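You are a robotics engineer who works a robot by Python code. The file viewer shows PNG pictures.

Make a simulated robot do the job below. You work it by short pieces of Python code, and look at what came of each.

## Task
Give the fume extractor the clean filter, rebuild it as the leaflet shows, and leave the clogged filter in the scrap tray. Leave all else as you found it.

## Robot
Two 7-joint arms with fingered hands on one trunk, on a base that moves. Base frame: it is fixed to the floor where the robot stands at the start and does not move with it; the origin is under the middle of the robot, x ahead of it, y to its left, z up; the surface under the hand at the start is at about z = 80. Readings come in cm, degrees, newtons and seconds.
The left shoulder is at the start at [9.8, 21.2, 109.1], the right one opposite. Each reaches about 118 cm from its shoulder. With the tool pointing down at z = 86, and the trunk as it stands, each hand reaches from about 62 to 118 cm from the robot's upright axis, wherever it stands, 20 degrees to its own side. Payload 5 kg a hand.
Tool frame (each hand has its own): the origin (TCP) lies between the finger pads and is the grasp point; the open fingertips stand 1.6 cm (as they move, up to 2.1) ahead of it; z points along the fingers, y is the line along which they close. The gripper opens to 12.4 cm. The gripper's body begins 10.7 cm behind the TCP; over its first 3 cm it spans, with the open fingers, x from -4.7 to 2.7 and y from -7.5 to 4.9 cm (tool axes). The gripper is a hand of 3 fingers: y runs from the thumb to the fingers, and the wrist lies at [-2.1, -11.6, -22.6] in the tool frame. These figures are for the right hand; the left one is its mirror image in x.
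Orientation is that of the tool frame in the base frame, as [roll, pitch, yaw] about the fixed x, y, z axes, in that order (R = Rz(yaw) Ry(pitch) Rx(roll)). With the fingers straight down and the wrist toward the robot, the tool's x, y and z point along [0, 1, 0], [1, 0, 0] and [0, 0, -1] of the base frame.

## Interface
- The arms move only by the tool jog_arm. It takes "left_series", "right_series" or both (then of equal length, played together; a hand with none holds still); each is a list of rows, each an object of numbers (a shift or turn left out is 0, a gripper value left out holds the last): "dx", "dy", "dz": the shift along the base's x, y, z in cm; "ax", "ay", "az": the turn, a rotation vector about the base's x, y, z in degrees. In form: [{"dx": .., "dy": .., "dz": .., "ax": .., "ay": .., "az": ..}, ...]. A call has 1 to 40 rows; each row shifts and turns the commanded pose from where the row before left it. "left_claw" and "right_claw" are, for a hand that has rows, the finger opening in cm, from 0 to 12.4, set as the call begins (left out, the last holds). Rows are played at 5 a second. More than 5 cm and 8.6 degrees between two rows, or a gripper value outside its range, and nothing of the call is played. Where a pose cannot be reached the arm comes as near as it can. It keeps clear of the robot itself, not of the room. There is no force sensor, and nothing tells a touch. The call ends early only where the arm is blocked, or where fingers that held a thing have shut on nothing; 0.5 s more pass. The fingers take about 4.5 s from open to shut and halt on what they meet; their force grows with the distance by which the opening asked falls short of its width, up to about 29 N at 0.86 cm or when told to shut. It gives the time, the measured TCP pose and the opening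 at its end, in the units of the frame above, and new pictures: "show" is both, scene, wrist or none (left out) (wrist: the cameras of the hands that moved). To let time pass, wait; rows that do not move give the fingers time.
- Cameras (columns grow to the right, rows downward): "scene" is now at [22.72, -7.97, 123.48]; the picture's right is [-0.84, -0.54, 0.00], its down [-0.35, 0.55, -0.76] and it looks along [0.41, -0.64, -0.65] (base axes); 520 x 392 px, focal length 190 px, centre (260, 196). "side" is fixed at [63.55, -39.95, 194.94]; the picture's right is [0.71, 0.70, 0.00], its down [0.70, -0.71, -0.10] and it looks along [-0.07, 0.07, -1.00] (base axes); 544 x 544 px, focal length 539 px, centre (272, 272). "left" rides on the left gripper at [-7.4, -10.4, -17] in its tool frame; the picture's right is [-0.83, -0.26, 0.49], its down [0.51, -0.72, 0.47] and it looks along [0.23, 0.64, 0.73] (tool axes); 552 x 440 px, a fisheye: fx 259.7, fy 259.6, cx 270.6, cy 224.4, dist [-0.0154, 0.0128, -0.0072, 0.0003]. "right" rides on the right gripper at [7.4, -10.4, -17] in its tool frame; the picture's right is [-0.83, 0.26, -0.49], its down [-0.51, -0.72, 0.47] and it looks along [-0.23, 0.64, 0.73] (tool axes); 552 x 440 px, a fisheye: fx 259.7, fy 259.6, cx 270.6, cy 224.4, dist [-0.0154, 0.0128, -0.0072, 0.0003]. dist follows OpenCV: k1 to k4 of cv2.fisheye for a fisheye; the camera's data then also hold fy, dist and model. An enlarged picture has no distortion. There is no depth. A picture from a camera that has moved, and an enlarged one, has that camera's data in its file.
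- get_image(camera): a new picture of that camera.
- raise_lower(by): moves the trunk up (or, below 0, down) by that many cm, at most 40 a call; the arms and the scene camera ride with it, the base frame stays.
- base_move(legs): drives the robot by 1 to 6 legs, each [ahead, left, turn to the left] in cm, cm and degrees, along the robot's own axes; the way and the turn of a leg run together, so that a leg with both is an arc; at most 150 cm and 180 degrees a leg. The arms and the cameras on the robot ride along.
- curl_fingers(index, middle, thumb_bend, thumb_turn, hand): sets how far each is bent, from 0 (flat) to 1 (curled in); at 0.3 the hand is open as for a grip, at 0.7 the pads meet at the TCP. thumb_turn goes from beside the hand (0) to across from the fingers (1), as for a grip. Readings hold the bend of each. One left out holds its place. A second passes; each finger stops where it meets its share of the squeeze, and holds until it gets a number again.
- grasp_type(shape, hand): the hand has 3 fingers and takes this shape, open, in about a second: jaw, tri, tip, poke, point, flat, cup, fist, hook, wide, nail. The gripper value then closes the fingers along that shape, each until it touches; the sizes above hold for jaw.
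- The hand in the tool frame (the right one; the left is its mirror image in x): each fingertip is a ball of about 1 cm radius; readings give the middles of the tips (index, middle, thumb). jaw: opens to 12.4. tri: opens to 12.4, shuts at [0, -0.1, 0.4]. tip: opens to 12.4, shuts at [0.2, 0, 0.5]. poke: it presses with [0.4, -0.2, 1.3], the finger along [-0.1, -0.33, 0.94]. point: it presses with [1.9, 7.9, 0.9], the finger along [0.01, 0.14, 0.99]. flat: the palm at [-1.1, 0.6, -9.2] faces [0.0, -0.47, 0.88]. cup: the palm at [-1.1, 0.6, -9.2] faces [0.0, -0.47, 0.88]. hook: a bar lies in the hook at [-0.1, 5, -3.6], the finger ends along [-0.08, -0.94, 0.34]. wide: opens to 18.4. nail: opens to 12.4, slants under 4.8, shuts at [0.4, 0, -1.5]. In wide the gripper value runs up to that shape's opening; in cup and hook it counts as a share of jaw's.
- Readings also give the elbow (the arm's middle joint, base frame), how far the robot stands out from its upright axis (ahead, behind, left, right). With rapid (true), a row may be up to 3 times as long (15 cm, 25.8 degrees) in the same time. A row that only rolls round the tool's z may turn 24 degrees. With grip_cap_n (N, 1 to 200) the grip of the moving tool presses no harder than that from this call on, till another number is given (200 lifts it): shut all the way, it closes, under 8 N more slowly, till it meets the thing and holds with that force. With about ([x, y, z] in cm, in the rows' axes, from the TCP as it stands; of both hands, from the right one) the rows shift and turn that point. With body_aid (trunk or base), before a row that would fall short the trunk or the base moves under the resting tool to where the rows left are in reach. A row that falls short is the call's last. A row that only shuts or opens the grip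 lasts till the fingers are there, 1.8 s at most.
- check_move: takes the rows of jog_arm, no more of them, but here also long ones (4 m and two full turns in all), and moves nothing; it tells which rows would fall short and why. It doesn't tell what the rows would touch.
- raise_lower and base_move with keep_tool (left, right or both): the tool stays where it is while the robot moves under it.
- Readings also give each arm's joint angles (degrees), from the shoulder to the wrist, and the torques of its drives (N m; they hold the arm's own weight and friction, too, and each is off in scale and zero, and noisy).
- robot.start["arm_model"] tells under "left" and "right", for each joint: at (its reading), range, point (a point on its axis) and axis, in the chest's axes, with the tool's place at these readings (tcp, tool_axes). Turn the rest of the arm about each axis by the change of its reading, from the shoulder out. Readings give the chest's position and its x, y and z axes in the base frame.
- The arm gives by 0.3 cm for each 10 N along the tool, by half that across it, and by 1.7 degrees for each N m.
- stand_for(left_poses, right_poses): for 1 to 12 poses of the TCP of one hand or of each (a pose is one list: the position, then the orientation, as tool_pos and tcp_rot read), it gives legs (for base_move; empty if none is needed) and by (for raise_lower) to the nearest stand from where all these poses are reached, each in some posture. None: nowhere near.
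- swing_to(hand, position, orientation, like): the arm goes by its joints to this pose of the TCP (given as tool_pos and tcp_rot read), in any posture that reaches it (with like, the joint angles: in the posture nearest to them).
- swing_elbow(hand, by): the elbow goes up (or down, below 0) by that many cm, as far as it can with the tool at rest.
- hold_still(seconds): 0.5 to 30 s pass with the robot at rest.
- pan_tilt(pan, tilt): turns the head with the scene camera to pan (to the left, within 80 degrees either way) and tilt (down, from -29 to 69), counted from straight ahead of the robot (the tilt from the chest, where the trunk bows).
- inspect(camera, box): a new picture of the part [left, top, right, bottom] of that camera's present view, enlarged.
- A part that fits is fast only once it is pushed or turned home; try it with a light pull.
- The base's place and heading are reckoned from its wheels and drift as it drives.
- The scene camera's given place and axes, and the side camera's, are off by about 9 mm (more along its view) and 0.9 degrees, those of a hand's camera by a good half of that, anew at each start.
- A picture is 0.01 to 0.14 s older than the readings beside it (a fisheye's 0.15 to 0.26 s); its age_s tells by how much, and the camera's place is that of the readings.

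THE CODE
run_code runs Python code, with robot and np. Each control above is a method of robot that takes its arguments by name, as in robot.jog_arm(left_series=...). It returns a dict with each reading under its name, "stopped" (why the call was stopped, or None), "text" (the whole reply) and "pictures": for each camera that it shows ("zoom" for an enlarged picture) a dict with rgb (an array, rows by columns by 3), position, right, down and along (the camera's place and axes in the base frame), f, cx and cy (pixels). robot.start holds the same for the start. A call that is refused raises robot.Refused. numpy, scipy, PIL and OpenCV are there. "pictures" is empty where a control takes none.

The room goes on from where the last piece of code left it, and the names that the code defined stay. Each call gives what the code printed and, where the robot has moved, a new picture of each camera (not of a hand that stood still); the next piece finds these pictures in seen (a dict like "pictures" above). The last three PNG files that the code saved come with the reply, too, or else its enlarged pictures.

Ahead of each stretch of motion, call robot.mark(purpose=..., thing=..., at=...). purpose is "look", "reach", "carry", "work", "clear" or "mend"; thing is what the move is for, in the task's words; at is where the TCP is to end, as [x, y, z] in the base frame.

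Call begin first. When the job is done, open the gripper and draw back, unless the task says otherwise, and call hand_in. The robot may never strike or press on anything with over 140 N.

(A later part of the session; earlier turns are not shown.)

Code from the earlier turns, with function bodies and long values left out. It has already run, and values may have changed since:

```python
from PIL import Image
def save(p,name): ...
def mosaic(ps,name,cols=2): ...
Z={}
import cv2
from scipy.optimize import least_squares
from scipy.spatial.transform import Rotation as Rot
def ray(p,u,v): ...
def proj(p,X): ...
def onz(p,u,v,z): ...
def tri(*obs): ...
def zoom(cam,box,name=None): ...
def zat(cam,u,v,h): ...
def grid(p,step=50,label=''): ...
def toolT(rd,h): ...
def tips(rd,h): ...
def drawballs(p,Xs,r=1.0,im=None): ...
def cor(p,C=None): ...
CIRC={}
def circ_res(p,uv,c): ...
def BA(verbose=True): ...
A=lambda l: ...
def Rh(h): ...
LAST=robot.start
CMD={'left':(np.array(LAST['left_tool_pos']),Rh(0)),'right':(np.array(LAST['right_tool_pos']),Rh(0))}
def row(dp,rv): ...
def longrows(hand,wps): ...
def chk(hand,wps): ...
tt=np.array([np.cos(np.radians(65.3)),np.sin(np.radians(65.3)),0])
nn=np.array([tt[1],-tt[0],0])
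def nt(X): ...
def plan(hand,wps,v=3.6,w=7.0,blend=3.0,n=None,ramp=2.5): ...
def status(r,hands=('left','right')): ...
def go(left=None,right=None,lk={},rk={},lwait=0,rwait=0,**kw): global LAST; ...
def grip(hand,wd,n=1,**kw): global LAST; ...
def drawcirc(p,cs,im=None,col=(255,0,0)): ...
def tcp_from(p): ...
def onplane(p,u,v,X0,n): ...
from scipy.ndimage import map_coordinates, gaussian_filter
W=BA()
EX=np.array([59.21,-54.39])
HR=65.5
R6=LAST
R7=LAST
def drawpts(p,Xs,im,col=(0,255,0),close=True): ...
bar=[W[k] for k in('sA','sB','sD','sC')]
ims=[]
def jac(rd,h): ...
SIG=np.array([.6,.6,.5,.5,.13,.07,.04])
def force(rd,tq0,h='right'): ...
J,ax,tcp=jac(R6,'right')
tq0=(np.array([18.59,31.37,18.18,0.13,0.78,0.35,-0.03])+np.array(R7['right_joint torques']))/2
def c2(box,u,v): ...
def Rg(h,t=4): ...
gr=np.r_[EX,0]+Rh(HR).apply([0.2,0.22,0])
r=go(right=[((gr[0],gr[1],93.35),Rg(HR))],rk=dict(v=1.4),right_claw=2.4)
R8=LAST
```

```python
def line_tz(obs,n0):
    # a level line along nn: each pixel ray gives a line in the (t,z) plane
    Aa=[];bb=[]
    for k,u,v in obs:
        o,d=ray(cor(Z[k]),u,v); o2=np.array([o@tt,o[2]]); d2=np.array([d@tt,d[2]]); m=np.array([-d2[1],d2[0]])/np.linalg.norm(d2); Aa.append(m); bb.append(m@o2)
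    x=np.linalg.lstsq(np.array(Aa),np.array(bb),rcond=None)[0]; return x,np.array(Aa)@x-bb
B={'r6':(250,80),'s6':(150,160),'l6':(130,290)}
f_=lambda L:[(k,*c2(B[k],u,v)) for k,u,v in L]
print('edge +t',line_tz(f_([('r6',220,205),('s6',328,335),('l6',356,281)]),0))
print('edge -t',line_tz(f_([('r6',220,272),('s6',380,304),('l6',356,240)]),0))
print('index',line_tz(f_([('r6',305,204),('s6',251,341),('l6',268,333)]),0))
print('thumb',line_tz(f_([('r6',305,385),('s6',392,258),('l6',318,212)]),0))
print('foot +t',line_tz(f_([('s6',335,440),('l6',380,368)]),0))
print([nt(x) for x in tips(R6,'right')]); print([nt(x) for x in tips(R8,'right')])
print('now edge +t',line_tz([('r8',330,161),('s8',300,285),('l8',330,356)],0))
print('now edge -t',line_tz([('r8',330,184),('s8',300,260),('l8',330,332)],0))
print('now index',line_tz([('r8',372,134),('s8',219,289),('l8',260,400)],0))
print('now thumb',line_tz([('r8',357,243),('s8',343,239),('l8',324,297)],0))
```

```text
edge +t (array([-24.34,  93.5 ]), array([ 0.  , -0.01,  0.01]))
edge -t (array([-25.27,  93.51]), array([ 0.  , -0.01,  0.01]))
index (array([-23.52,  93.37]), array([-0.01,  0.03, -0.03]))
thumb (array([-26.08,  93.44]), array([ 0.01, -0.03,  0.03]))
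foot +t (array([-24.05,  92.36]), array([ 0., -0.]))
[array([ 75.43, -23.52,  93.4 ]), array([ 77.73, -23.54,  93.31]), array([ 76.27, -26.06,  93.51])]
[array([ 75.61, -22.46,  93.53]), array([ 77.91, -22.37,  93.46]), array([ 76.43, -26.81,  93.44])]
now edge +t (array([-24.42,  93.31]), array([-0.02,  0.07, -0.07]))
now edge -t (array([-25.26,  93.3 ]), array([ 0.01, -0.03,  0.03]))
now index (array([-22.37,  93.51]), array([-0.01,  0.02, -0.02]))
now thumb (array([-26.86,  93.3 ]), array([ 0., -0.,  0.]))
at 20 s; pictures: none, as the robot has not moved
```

```python
rows,e=plan('right',[((gr[0],gr[1],93.5),Rg(HR,2.3))],n=1)
r=robot.jog_arm(right_series=rows+[{'dx':0}]*6,right_claw=0,grip_cap_n=16); CMD['right']=e; LAST=r; status(r,['right'])
print(force(r,tq0)); R9=LAST
def look(tag,extra=None):
    Z['r'+tag]=zoom('right',[140,190,345,395]); Z['s'+tag]=zoom('scene',[222,128,266,166]); Z['l'+tag]=zoom('left',[345,15,420,90]); Z['t'+tag]=zoom('side',[155,315,250,410])
    mosaic([grid(Z[c+tag],label=c+tag) for c in 'rslt'],'a.png',2)
look('9')
```

```text
t 22.0 stopped None chest [8.14, 0.01, 110.24]
right [59.06, -54.11, 93.67] [178.1, 0.0, 155.5] w 0.35 cmd [ 59.12 -54.11  93.5 ] 
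  tips [[0.79, 1.14, 0.47], [-1.66, 1.18, 0.5], [0.01, -1.26, 0.38]] 
  q [8.4, 87.7, 37.6, 99.6, 122.2, -78.6, -57.4] tq [14.07, 27.91, 14.97, 0.04, 0.17, 0.31, -0.3] elb [12.5, -69.11, 108.01]
(array([-1.66, -0.76,  8.43]), array([0.31, 0.58, 0.73]), array([-4.45, -3.46, -2.9 ,  0.86, -0.73, -0.04, -0.26]))
at 22 s; pictures: scene, right, side, a.png
```

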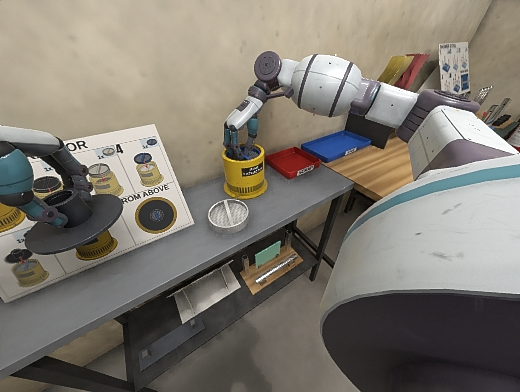

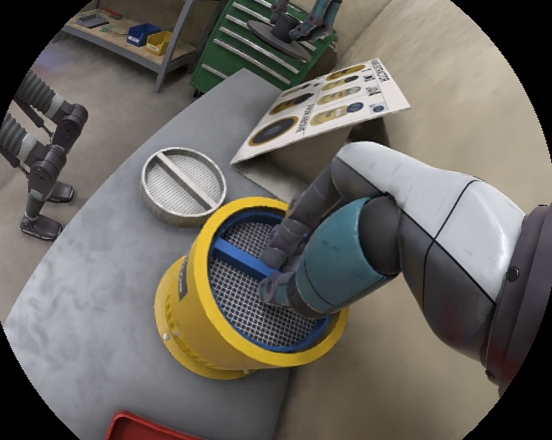

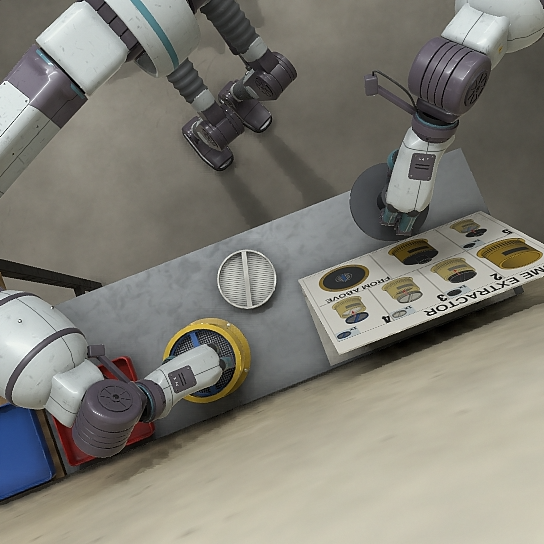

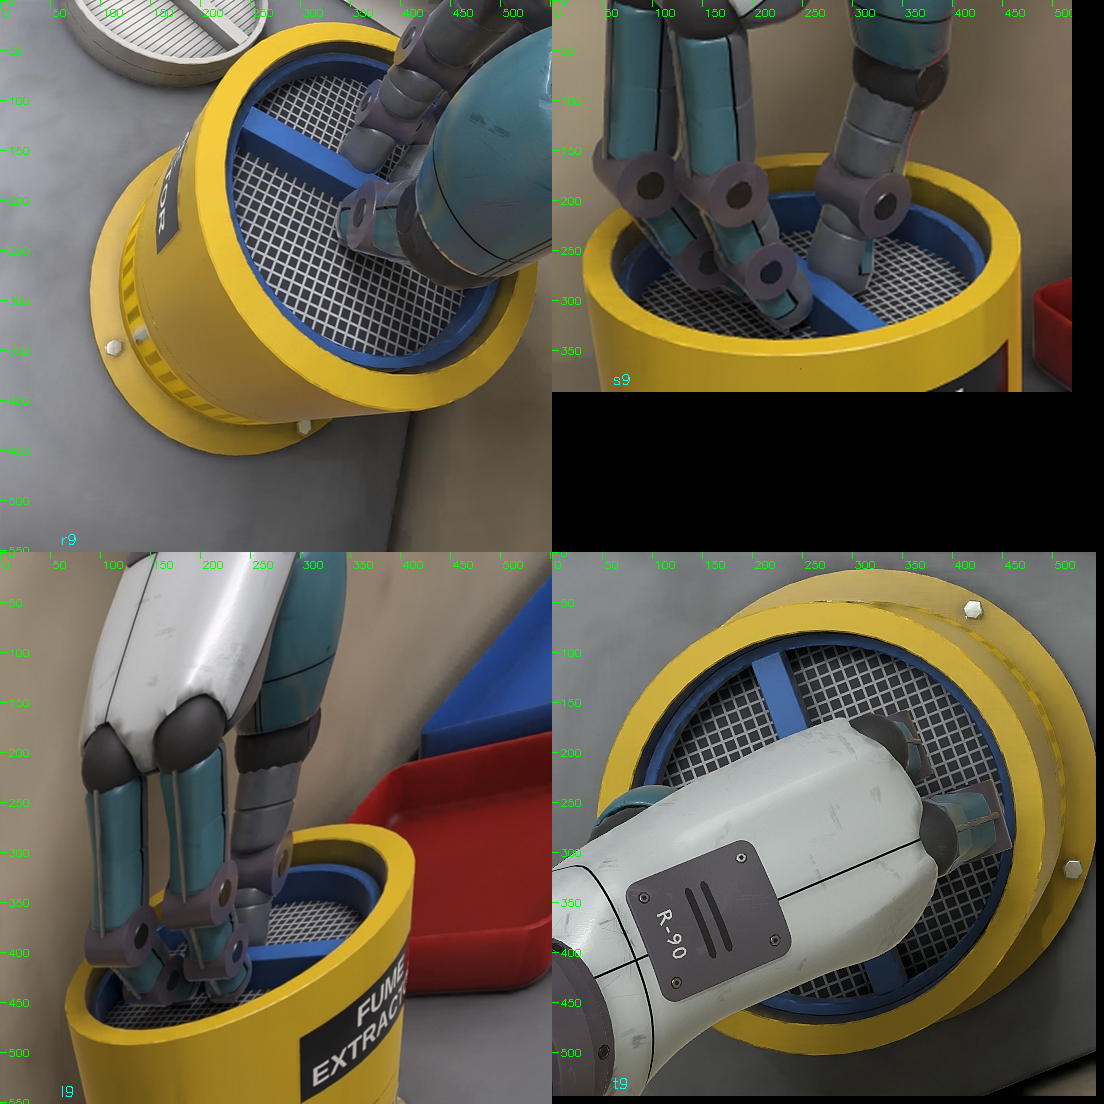

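```python
def edges(p,c,feat,sign,rng=.35,ang=(0,360),n=180,thr=8,sm=1.0):
    q=cor(p); im=p['rgb'].astype(float)
    F={'y':(im[...,0]+im[...,1])/2-im[...,2],'b':im[...,2]-im[...,0],'g':im.mean(2),'r':im[...,0]}[feat]
    F=gaussian_filter(F,sm); out=[]; dr=np.linspace(-rng,rng,71)
    for a in np.radians(np.linspace(ang[0],ang[1],n,endpoint=False)):
        X=np.stack([c[0]+(c[3]+dr)*np.cos(a),c[1]+(c[3]+dr)*np.sin(a),0*dr+c[2]],1); uv=proj(q,X)
        if uv.min()<2 or uv[:,0].max()>F.shape[1]-2 or uv[:,1].max()>F.shape[0]-2: continue
        v=map_coordinates(F,[uv[:,1]-.5,uv[:,0]-.5],order=3,prefilter=False); g=np.gradient(v)/np.linalg.norm(uv[1]-uv[0])*sign
        i=g.argmax()
        if 0<i<70 and g[i]>thr: out.append(uv[i])
    return np.array(out)
def fitc(p,uv,c,free=(0,1,3),tol=.04):
    q=cor(p); c=np.array(c,float); free=list(free)
    def f(x,u):
        cc=c.copy(); cc[free]=x; return circ_res(q,u,cc)
    s=least_squares(f,c[free],args=(uv,),loss='cauchy',f_scale=.05); s=least_squares(f,s.x,args=(uv,),loss='cauchy',f_scale=.015)
    m=np.abs(f(s.x,uv))<tol; c[free]=s.x; return c,uv[m]
def bore(k,free=(0,1,3)):
    c=np.r_[EX,94.5,6.25]; uv=edges(Z[k],c,'r',1,rng=.45); c,u=fitc(Z[k],uv,c,free); return c,u
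for k in ('t4','t7','t9','r4','r5','r6','r7','r8','r9'):
    c,u=bore(k); print(k,c,nt(c[:3]),len(u))
for k,L in (('t4',[(186,136),(213,125),(311,458),(338,447)]),('t7',[(200,129),(226,118),(318,430),(344,420)]),('t9',[(197,106),(226,95),(328,445),(356,434)])):
    X=np.array([onz(cor(Z[k]),u+.5,v+.5,93.5) for u,v in L]); print(k,nt(X.mean(0)))
    c=np.r_[X.mean(0),6.12]; uv=edges(Z[k],c,'b',-1,rng=.25,ang=(120,290),thr=3); c,u=fitc(Z[k],uv,c); print('  ring',nt(c[:3]),c[3],len(u))
im=Z['t9']['rgb']; Image.fromarray(np.clip(cv2.resize(im,None,fx=2,fy=2,interpolation=cv2.INTER_CUBIC)*1.4,0,255).astype(np.uint8)).save('a.png')
```

```text
t4 [ 59.14 -54.42  94.5    6.25] [ 76.47 -24.73  94.5 ] 130
t7 [ 59.14 -54.42  94.5    6.25] [ 76.47 -24.73  94.5 ] 141
t9 [ 59.14 -54.41  94.5    6.26] [ 76.47 -24.72  94.5 ] 141
r4 [ 59.19 -54.37  94.5    6.23] [ 76.49 -24.66  94.5 ] 128
r5 [ 59.01 -54.6   94.5    6.07] [ 76.43 -24.95  94.5 ] 113
r6 [ 59.08 -54.38  94.5    6.21] [ 76.4  -24.71  94.5 ] 120
r7 [ 59.32 -54.34  94.5    6.3 ] [ 76.6  -24.58  94.5 ] 136
r8 [ 59.18 -54.4   94.5    6.19] [ 76.49 -24.69  94.5 ] 114
r9 [ 59.16 -54.39  94.5    6.17] [ 76.47 -24.69  94.5 ] 126
t4 [ 76.68 -24.68  93.5 ]
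  ring [ 76.75 -24.62  93.5 ] 6.368391387064983 63
t7 [ 76.53 -24.76  93.5 ]
  ring [ 76.24 -24.81  93.5 ] 6.0415759677106236 51
t9 [ 76.44 -24.57  93.5 ]
  ring [ 75.96 -24.72  93.5 ] 5.758785101439517 57
at 22 s; pictures: a.png
```

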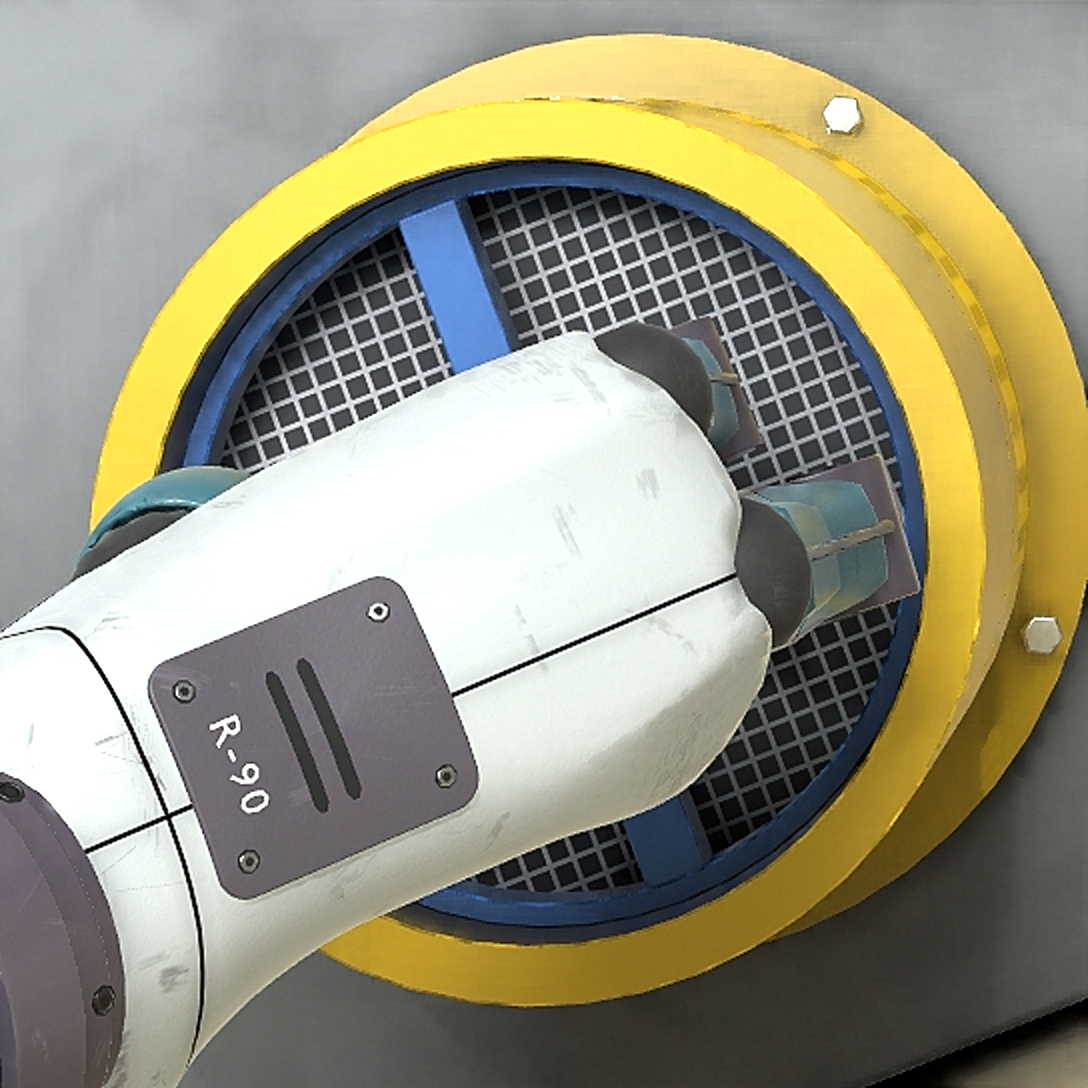

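```python
g2=gr-0.17*tt
robot.mark(purpose='carry',thing='blue screen, out of the housing',at=[g2[0],g2[1],98.5])
rows=[row(np.r_[-0.17*tt[:2],0.3],np.zeros(3))]+[{'dz':d} for d in (0.2,0.3,0.4,0.5,0.6,0.7,0.8,0.8,0.4)]
r=robot.jog_arm(right_series=rows); CMD['right']=(np.r_[g2[:2],98.5],CMD['right'][1]); LAST=r; status(r,['right']); R10=r
print(force(r,tq0))
def look(tag):
    Z['r'+tag]=zoom('right',[140,190,345,395]); Z['s'+tag]=zoom('scene',[214,118,274,166]); Z['l'+tag]=zoom('left',[335,5,425,95]); Z['t'+tag]=zoom('side',[150,315,250,415])
    mosaic([grid(Z[c+tag],label=c+tag) for c in 'rslt'],'a.png',2)
look('10')
```

```text
t 24.4 stopped None chest [8.21, 0.07, 110.25]
right [59.05, -54.37, 98.53] [177.9, -0.1, 155.4] w 0.32 cmd [ 59.05 -54.26  98.5 ] 
  tips [[0.79, 1.14, 0.47], [-1.66, 1.18, 0.5], [0.01, -1.26, 0.38]] 
  q [11.1, 89.3, 39.3, 98.3, 124.0, -82.1, -55.3] tq [18.6, 32.41, 18.23, -0.17, 0.87, 0.45, 0.06] elb [13.02, -69.2, 109.7]
(array([-0.13, -0.59, -0.51]), array([0.31, 0.58, 0.73]), array([ 0.08,  1.04,  0.36,  0.65, -0.03,  0.1 ,  0.1 ]))
at 24 s; pictures: scene, right, side, a.png
```

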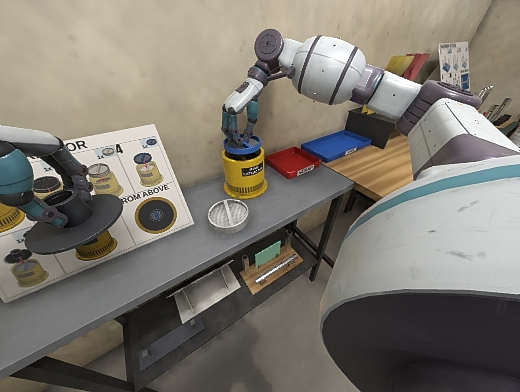

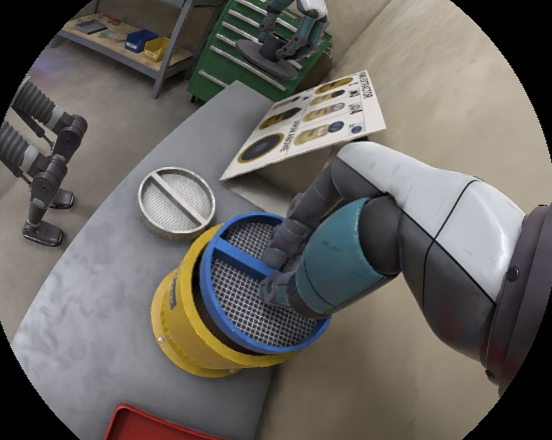

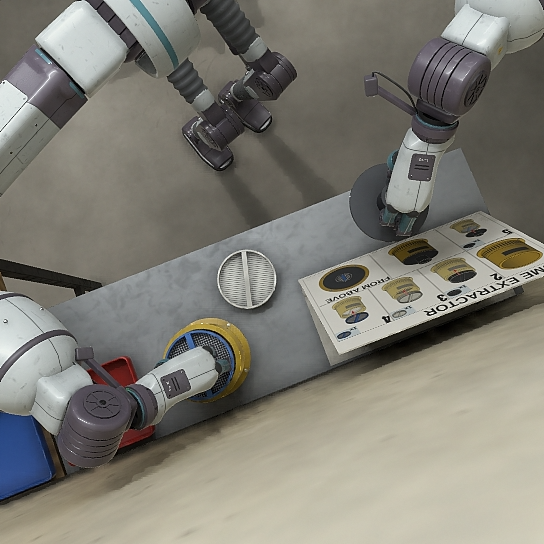

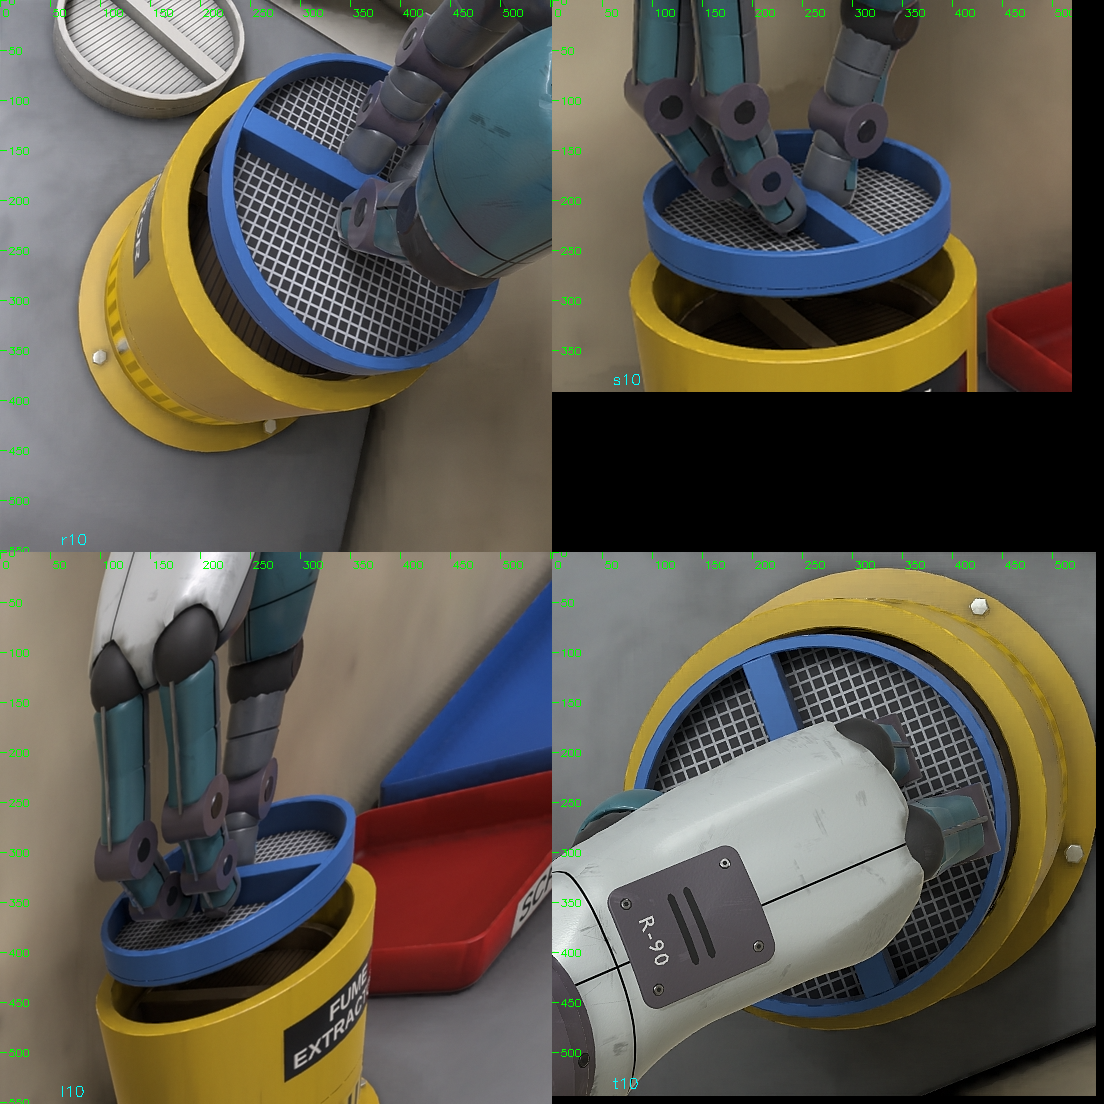

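```python
c=CIRC['fil']['x'].copy(); c[2]=80
zs=[fitc(Z[k],A(uv),c,free=(2,))[0][2] for k,uv in (('r4f',[(320,489),(260,486)]),('l4f',[(240,487),(241,487)]),('r_fil',[(300,461),(301,461)]),('s_fil',[(262,313),(263,313)]))]
print('table',zs)
c0=np.r_[EX,98.3,6.14]
za=fitc(Z['s10'],A([(235,253),(236,253)]),c0,free=(2,))[0][2]; zb=fitc(Z['s10'],A([(235,296),(236,296)]),c0,free=(2,))[0][2]; print('screen',za,zb)
ZT=float(np.median(zs)); TS=za-zb
SP=nn*61.8+tt*(-37.0); zset=ZT+TS+0.2
print(SP,zset)
assert 81.7<zset<82.5
robot.mark(purpose='carry',thing='blue screen, to a free place on the bench',at=[SP[0],SP[1],zset])
r=go(right=[((SP[0],SP[1],99),Rg(HR,2.3)),((SP[0],SP[1],zset),Rg(HR,2.3))],rk=dict(v=2.8,blend=4.5,ramp=4))
R11=r
Z['r11']=zoom('right',[140,190,345,395]); Z['s11']=zoom('scene',[262,160,332,225]); Z['l11']=zoom('left',[430,50,520,140]); Z['t11']=zoom('side',[155,315,250,410]); Z['s11b']=zoom('scene',[220,135,268,172]); Z['l11b']=zoom('left',[345,25,425,105])
def br(p,g=.6): return (255*(p['rgb']/255.)**g).astype(np.uint8)
mosaic([grid(Z[k],label=k) for k in ('r11','s11','l11')]+[grid(br(Z[k]),label=k) for k in ('t11','s11b','l11b')],'a.png',3)
```

```text
table [np.float64(80.44357325509927), np.float64(80.2370288832509), np.float64(80.23207537840187), np.float64(80.39881598783357)]
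screen 98.5032521337705 96.75814239071656
[ 40.68 -59.44   0.  ] 82.26303217859619
rows 16
t 27.8 stopped None chest [8.21, 0.07, 110.23]
right [40.57, -59.41, 82.29] [177.9, -0.2, 155.4] w 0.37 cmd [ 40.68 -59.44  82.26] 
  tips [[0.79, 1.14, 0.47], [-1.66, 1.18, 0.5], [-0.15, -1.28, 0.39]] 
  q [0.2, 56.1, 56.7, 111.5, 106.5, -98.1, -62.9] tq [3.05, 27.57, 15.21, 4.58, 0.8, 0.32, -0.2] elb [-2.75, -62.38, 88.04]
at 28 s; pictures: scene, right, side, a.png
```

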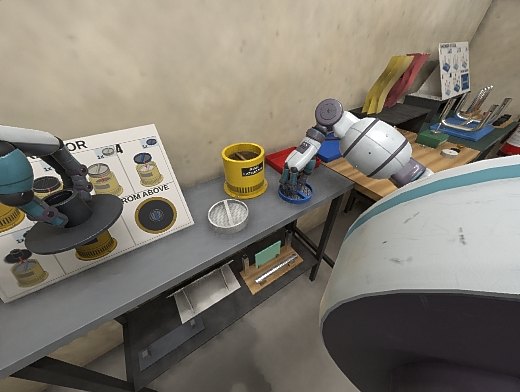

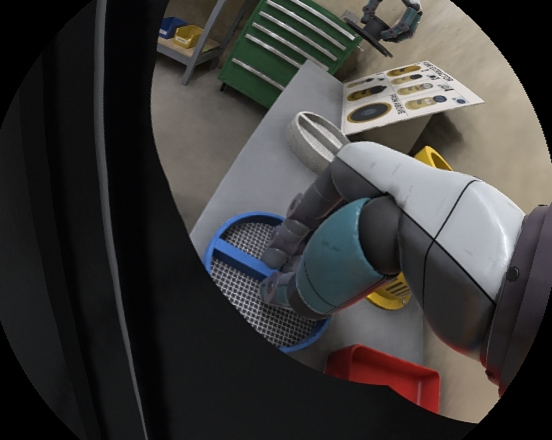

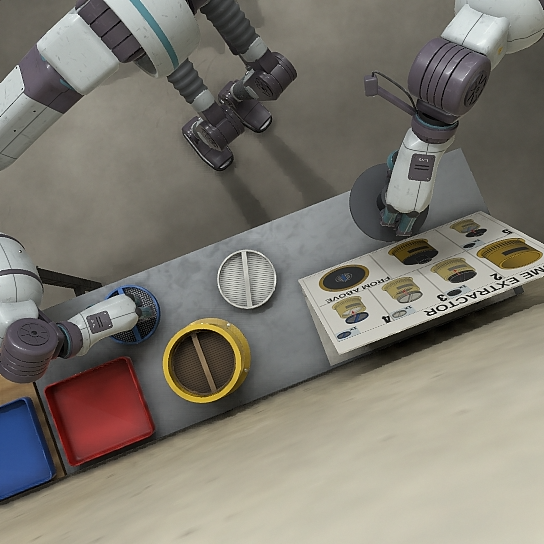

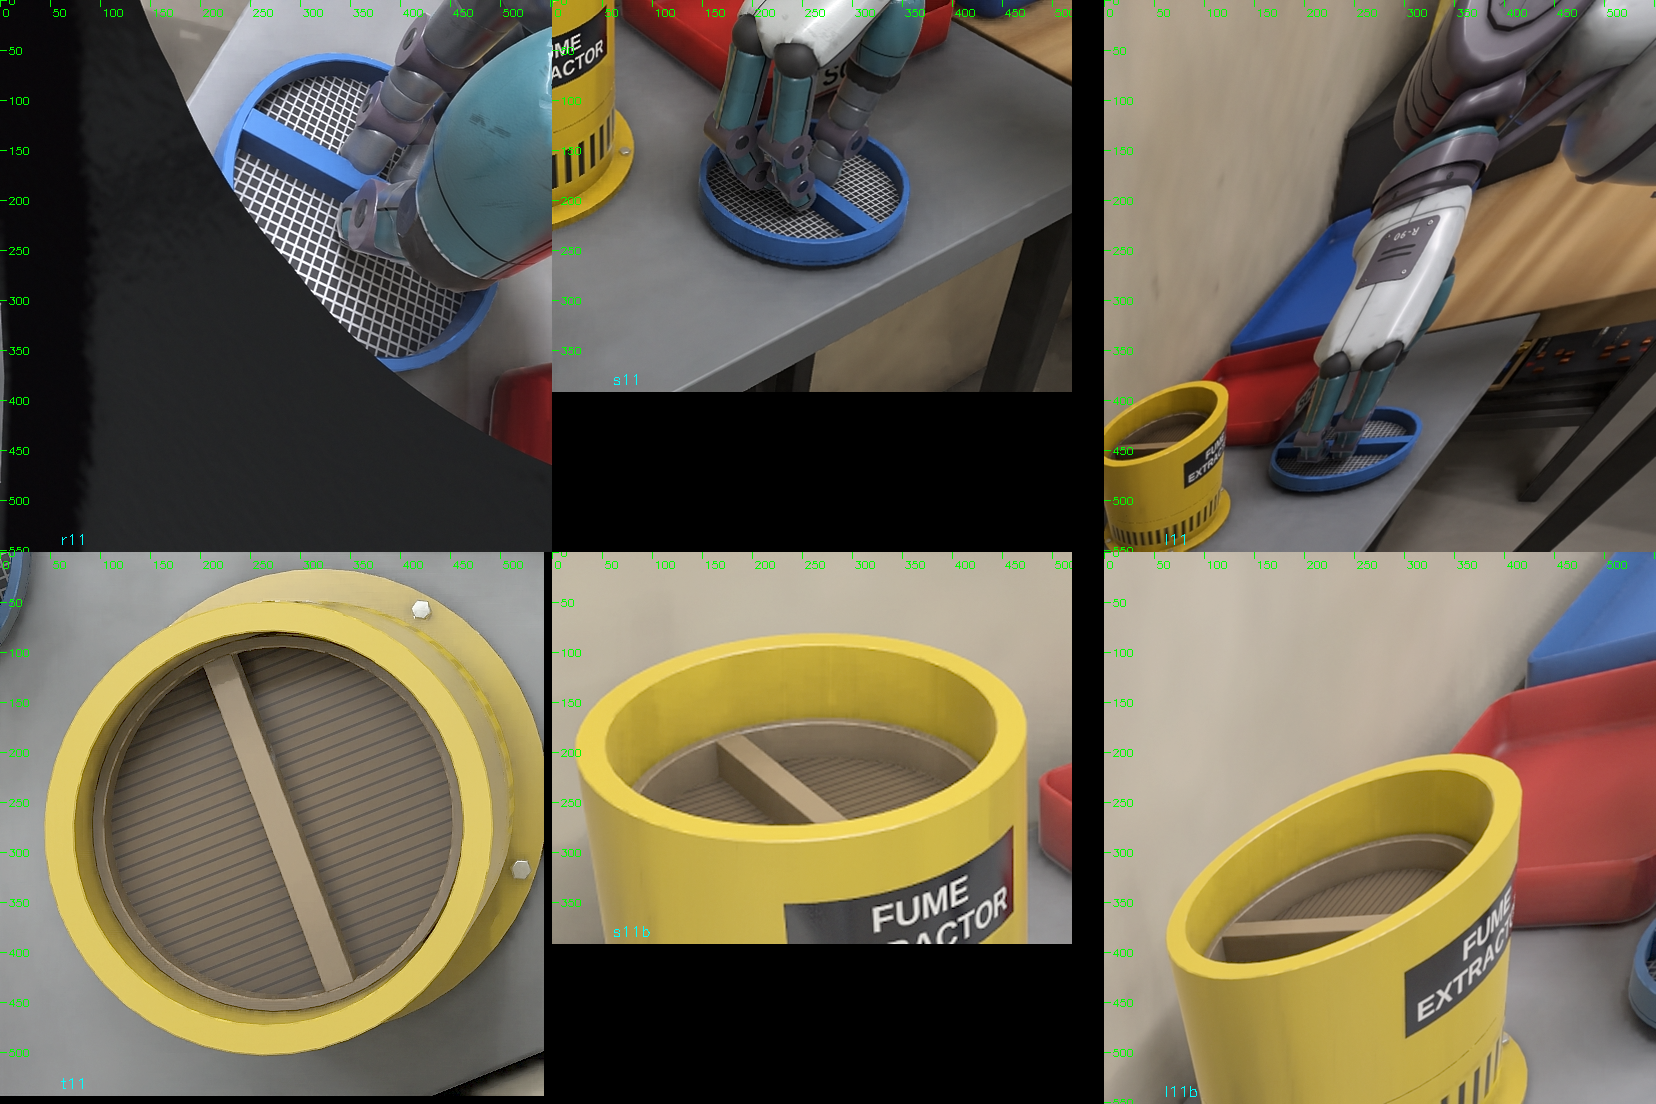

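```python
print(tri((cor(Z['t11']),326.5,439.5),(cor(Z['s11b']),186,184),(cor(Z['l11b']),128,372)),tri((cor(Z['t11']),354.5,428.5),(cor(Z['s11b']),164,190),(cor(Z['l11b']),119,386)))
X=np.array([onz(cor(Z['t11']),u+.5,v+.5,91.72) for u,v in [(202,113),(232,102),(326,439),(354,428)]]); d=X[2]+X[3]-X[0]-X[1]
print(nt(X.mean(0)),np.degrees(np.arctan2(d[1],d[0])),nt(bore('t11')[0][:3]))
HC=np.degrees(np.arctan2(d[1],d[0]))+90
robot.mark(purpose='clear',thing='blue screen',at=[SP[0],SP[1],zset])
rows,e=plan('right',[((SP[0],SP[1],zset-0.1),Rg(HR,2.3))],n=1)
r=robot.jog_arm(right_series=rows+[{'dx':0}]*2,right_claw=2.4); CMD['right']=e; status(r,['right']); R12=r
g3=np.r_[EX,0]+Rh(HC).apply([0.2,0.1,0])
robot.mark(purpose='reach',thing='clogged filter',at=[g3[0],g3[1],91.75])
r=go(right=[((SP[0],SP[1],99.5),Rg(HR,2.3)),((g3[0],g3[1],99.5),Rg(HC,2.3)),((g3[0],g3[1],94.5),Rg(HC,2.3))],rk=dict(v=3.6,blend=[7,2.5]))
R13=r; print(force(r,tq0))
Z['r13']=zoom('right',[140,190,345,395]); Z['s13']=zoom('scene',[222,128,266,166]); Z['l13']=zoom('left',[345,15,420,90]); Z['t13s']=zoom('side',[85,265,180,360])
mosaic([grid(br(Z[k],.75),label=k) for k in ('r13','s13','l13','t13s')],'a.png',2)
```

```text
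(array([ 64.27, -57.19,  91.71]), [0.09, 0.07, 0.03]) (array([ 64.62, -56.33,  91.69]), [0.03, 0.09, 0.1])
[ 76.53 -24.77  91.72] -23.87589757890626 [ 76.47 -24.72  94.5 ]
t 28.9 stopped None chest [8.2, 0.09, 110.23]
right [40.66, -59.46, 82.18] [177.9, -0.2, 155.4] w 1.8 cmd [ 40.68 -59.44  82.16] 
  tips [[0.77, 1.95, 0.52], [-1.53, 2.06, 0.44], [-0.06, -2.22, 0.41]] 
  q [0.2, 56.0, 56.7, 111.6, 106.4, -98.0, -62.9] tq [2.25, 27.23, 15.05, 4.65, 0.9, 0.25, -0.1] elb [-2.53, -62.52, 88.37]
rows 13
t 32.0 stopped None chest [8.22, 0.1, 110.25]
right [59.09, -54.17, 94.45] [177.8, -0.2, 156.1] w 2.23 cmd [ 59.07 -54.22  94.5 ] 
  tips [[0.75, 2.11, 0.54], [-1.6, 2.17, 0.54], [0.01, -2.31, 0.38]] 
  q [1.5, 88.3, 44.7, 99.2, 123.4, -79.2, -58.0] tq [19.06, 27.67, 17.98, -0.85, 0.85, 0.39, 0.04] elb [12.47, -69.1, 108.28]
(array([ 0.01, -0.09,  0.38]), array([0.31, 0.59, 0.75]), array([ 0.54, -3.7 ,  0.11, -0.03, -0.05,  0.04,  0.08]))
at 32 s; pictures: scene, right, side, a.png
```

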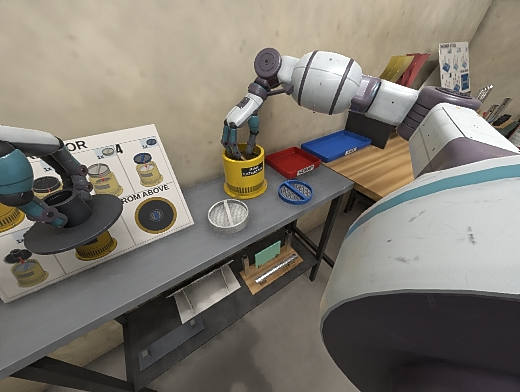

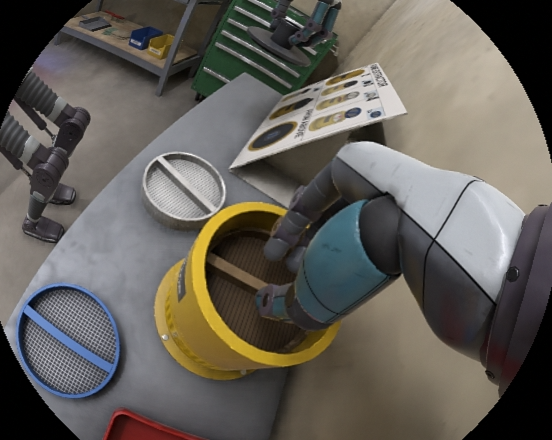

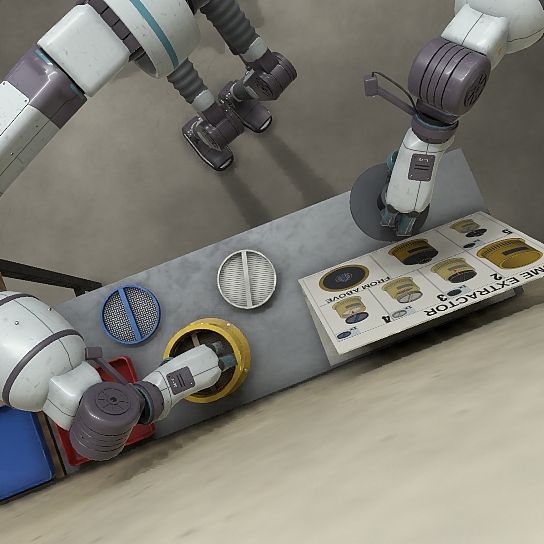

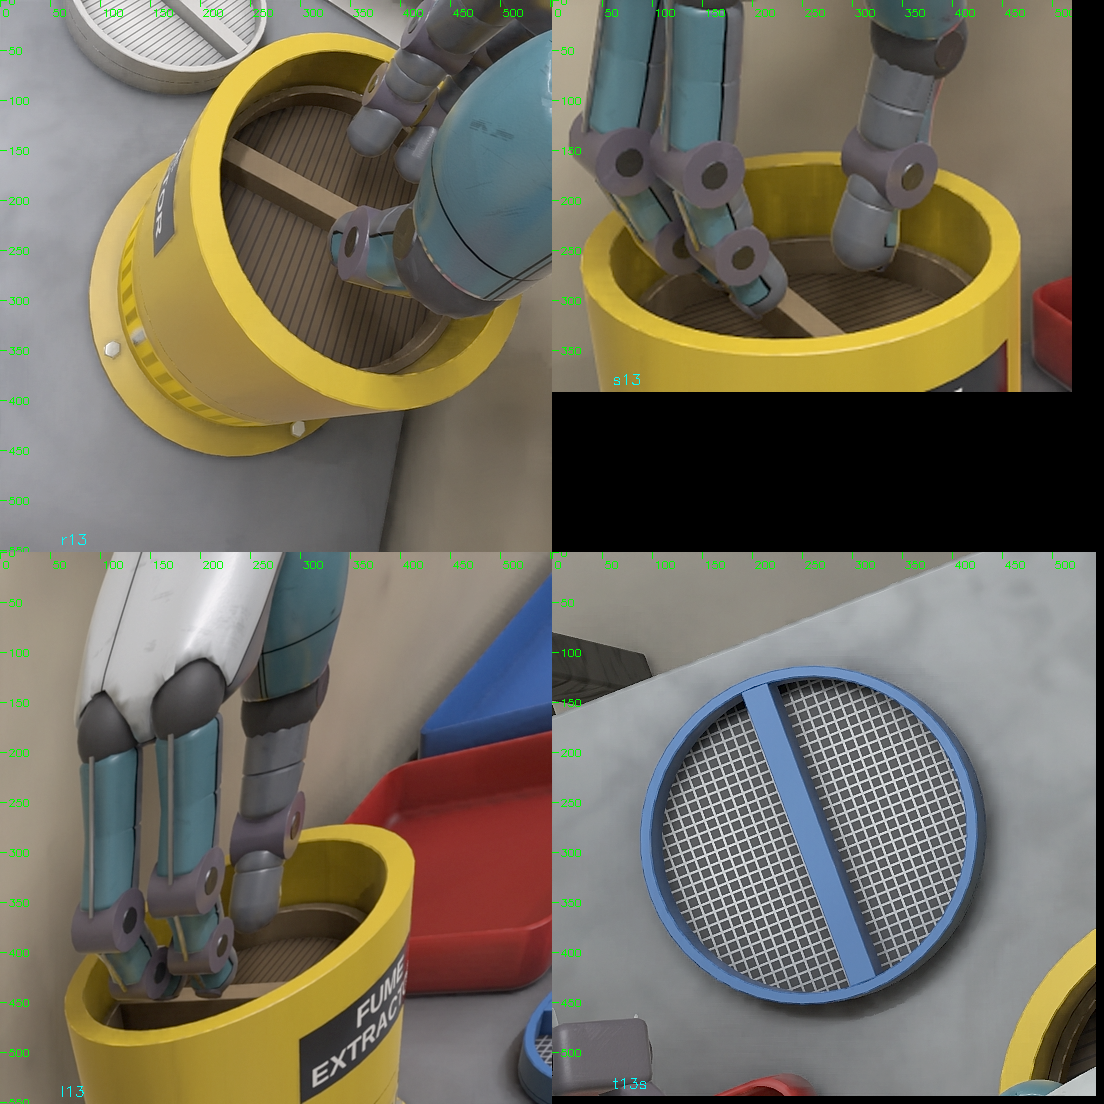

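```python
tq1=np.array(R13['right_joint torques'])
r=go(right=[((g3[0],g3[1],91.7),Rg(HC,2.3))],rk=dict(v=1.5)); print(force(r,tq1))
r=grip('right',0,grip_cap_n=16); R14=r; F=force(r,tq1); print(F,nt(F[0]))
def look(tag):
    Z['r'+tag]=zoom('right',[140,190,345,395]); Z['s'+tag]=zoom('scene',[214,118,274,166]); Z['l'+tag]=zoom('left',[335,5,425,95]); Z['t'+tag]=zoom('side',[155,315,250,410])
    mosaic([grid(br(Z[c+tag],.75),label=c+tag) for c in 'rslt'],'a.png',2)
look('14')
```

```text
rows 4
t 33.1 stopped None chest [8.11, 0.07, 110.31]
right [59.09, -54.05, 92.0] [177.9, -0.1, 156.0] w 2.23 cmd [ 59.07 -54.22  91.7 ] 
  tips [[0.75, 2.11, 0.54], [-1.6, 2.17, 0.54], [0.01, -2.31, 0.38]] 
  q [0.6, 87.8, 42.9, 99.6, 122.8, -76.9, -59.5] tq [14.83, 26.49, 15.34, -0.22, 0.46, 0.26, -0.06] elb [12.14, -69.15, 107.86]
(array([-0.68, -1.58,  6.68]), array([0.31, 0.59, 0.75]), array([-4.23, -1.18, -2.64,  0.63, -0.39, -0.13, -0.1 ]))
t 34.6 stopped None chest [8.1, 0.04, 110.36]
right [59.25, -54.17, 91.89] [177.9, -0.1, 156.0] w 0.37 cmd [ 59.07 -54.22  91.7 ] 
  tips [[0.9, 1.16, 0.48], [-1.54, 1.05, 0.51], [-0.01, -1.35, 0.32]] 
  q [0.6, 87.8, 42.9, 99.5, 122.8, -76.9, -59.5] tq [15.94, 26.4, 15.75, 0.41, 0.21, 0.08, -0.1] elb [12.14, -69.15, 107.86]
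(array([ 0.05, -0.23,  5.73]), array([0.31, 0.59, 0.75]), array([-3.12, -1.27, -2.23,  1.26, -0.64, -0.31, -0.14])) [ 0.14 -0.19  5.73]
at 35 s; pictures: scene, right, side, a.png
```

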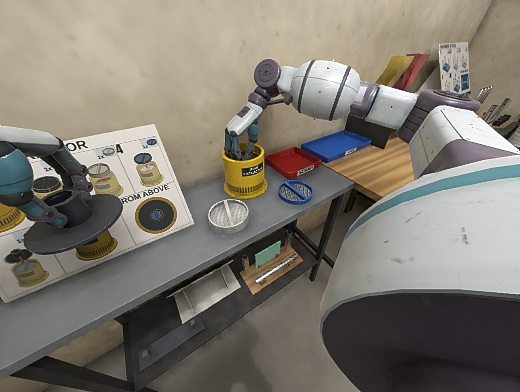

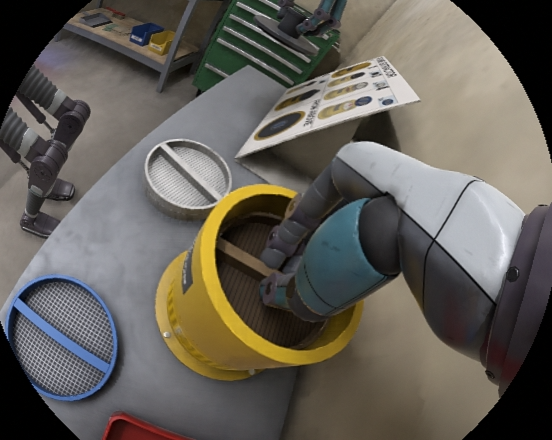

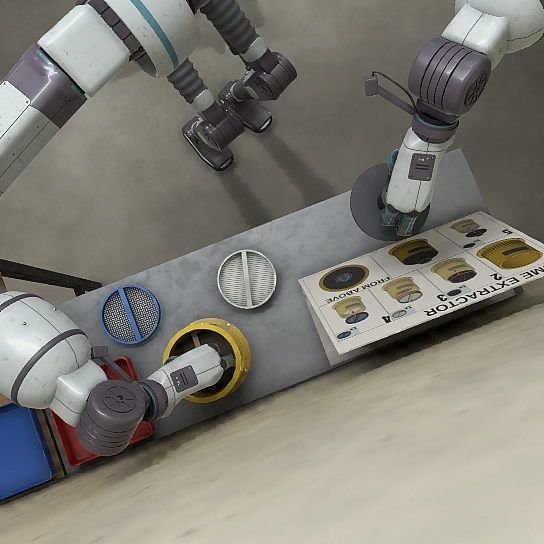

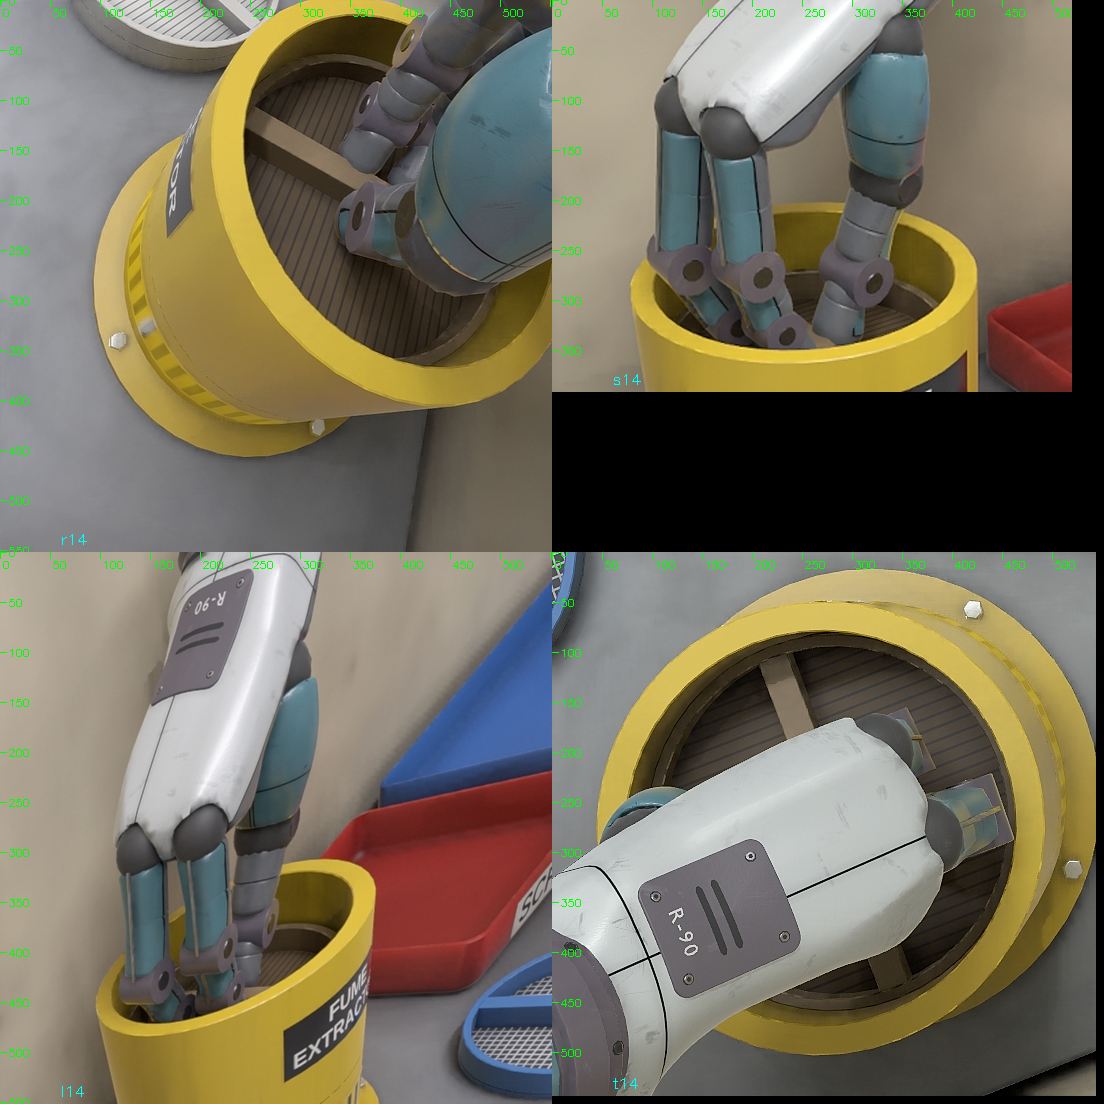

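```python
X=np.array([onz(cor(Z['t14']),u+.5,v+.5,91.72) for u,v in [(209,110),(238,100),(331,438),(359,427)]]); print(nt(X.mean(0)))
dv=-0.11*tt-0.03*nn; g4=g3+dv
TR=nn*78.0+tt*(-49.3); print(TR)
robot.mark(purpose='carry',thing='clogged filter, to the scrap tray',at=[TR[0],TR[1],83.6])
ds=(0.2,0.3,0.4,0.5,0.6,0.7,0.8,0.9,1.0,1.0,0.9,0.5)
rows=[row(np.r_[dv[:2],0.3],np.zeros(3))]+[{'dz':d} for d in ds]
r=robot.jog_arm(right_series=rows); CMD['right']=(np.r_[g4[:2],92.0+sum(ds)],CMD['right'][1]); LAST=r; status(r,['right']); R15=r
print(force(r,tq1))
Z['r15']=zoom('right',[140,190,345,395]); Z['s15']=zoom('scene',[214,114,274,162]); Z['l15']=zoom('left',[335,5,425,95]); Z['t15']=zoom('side',[150,315,250,415])
Z['s15t']=zoom('scene',[260,138,326,188]); Z['l15t']=zoom('left',[405,25,475,95])
mosaic([grid(br(Z[k],.75),label=k) for k in ('r15','s15','l15','t15','s15t','l15t')],'a.png',3)
```

```text
[ 76.54 -24.58  91.72]
[ 50.26 -77.38   0.  ]
t 37.6 stopped None chest [8.12, -0.0, 110.36]
right [59.0, -54.31, 99.66] [177.8, -0.2, 156.0] w 0.29 cmd [ 58.99 -54.31  99.8 ] 
  tips [[0.79, 0.92, 0.52], [-1.54, 1.05, 0.51], [0.05, -1.38, 0.38]] 
  q [5.4, 90.1, 45.9, 97.7, 125.0, -83.2, -55.4] tq [18.9, 29.85, 18.58, -1.58, 0.84, 0.42, -0.05] elb [12.93, -68.81, 110.43]
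(array([-0.16,  1.06, -1.27]), array([0.31, 0.59, 0.74]), array([-0.16,  2.18,  0.6 , -0.73, -0.01,  0.03, -0.09]))
at 38 s; pictures: scene, right, side, a.png
```

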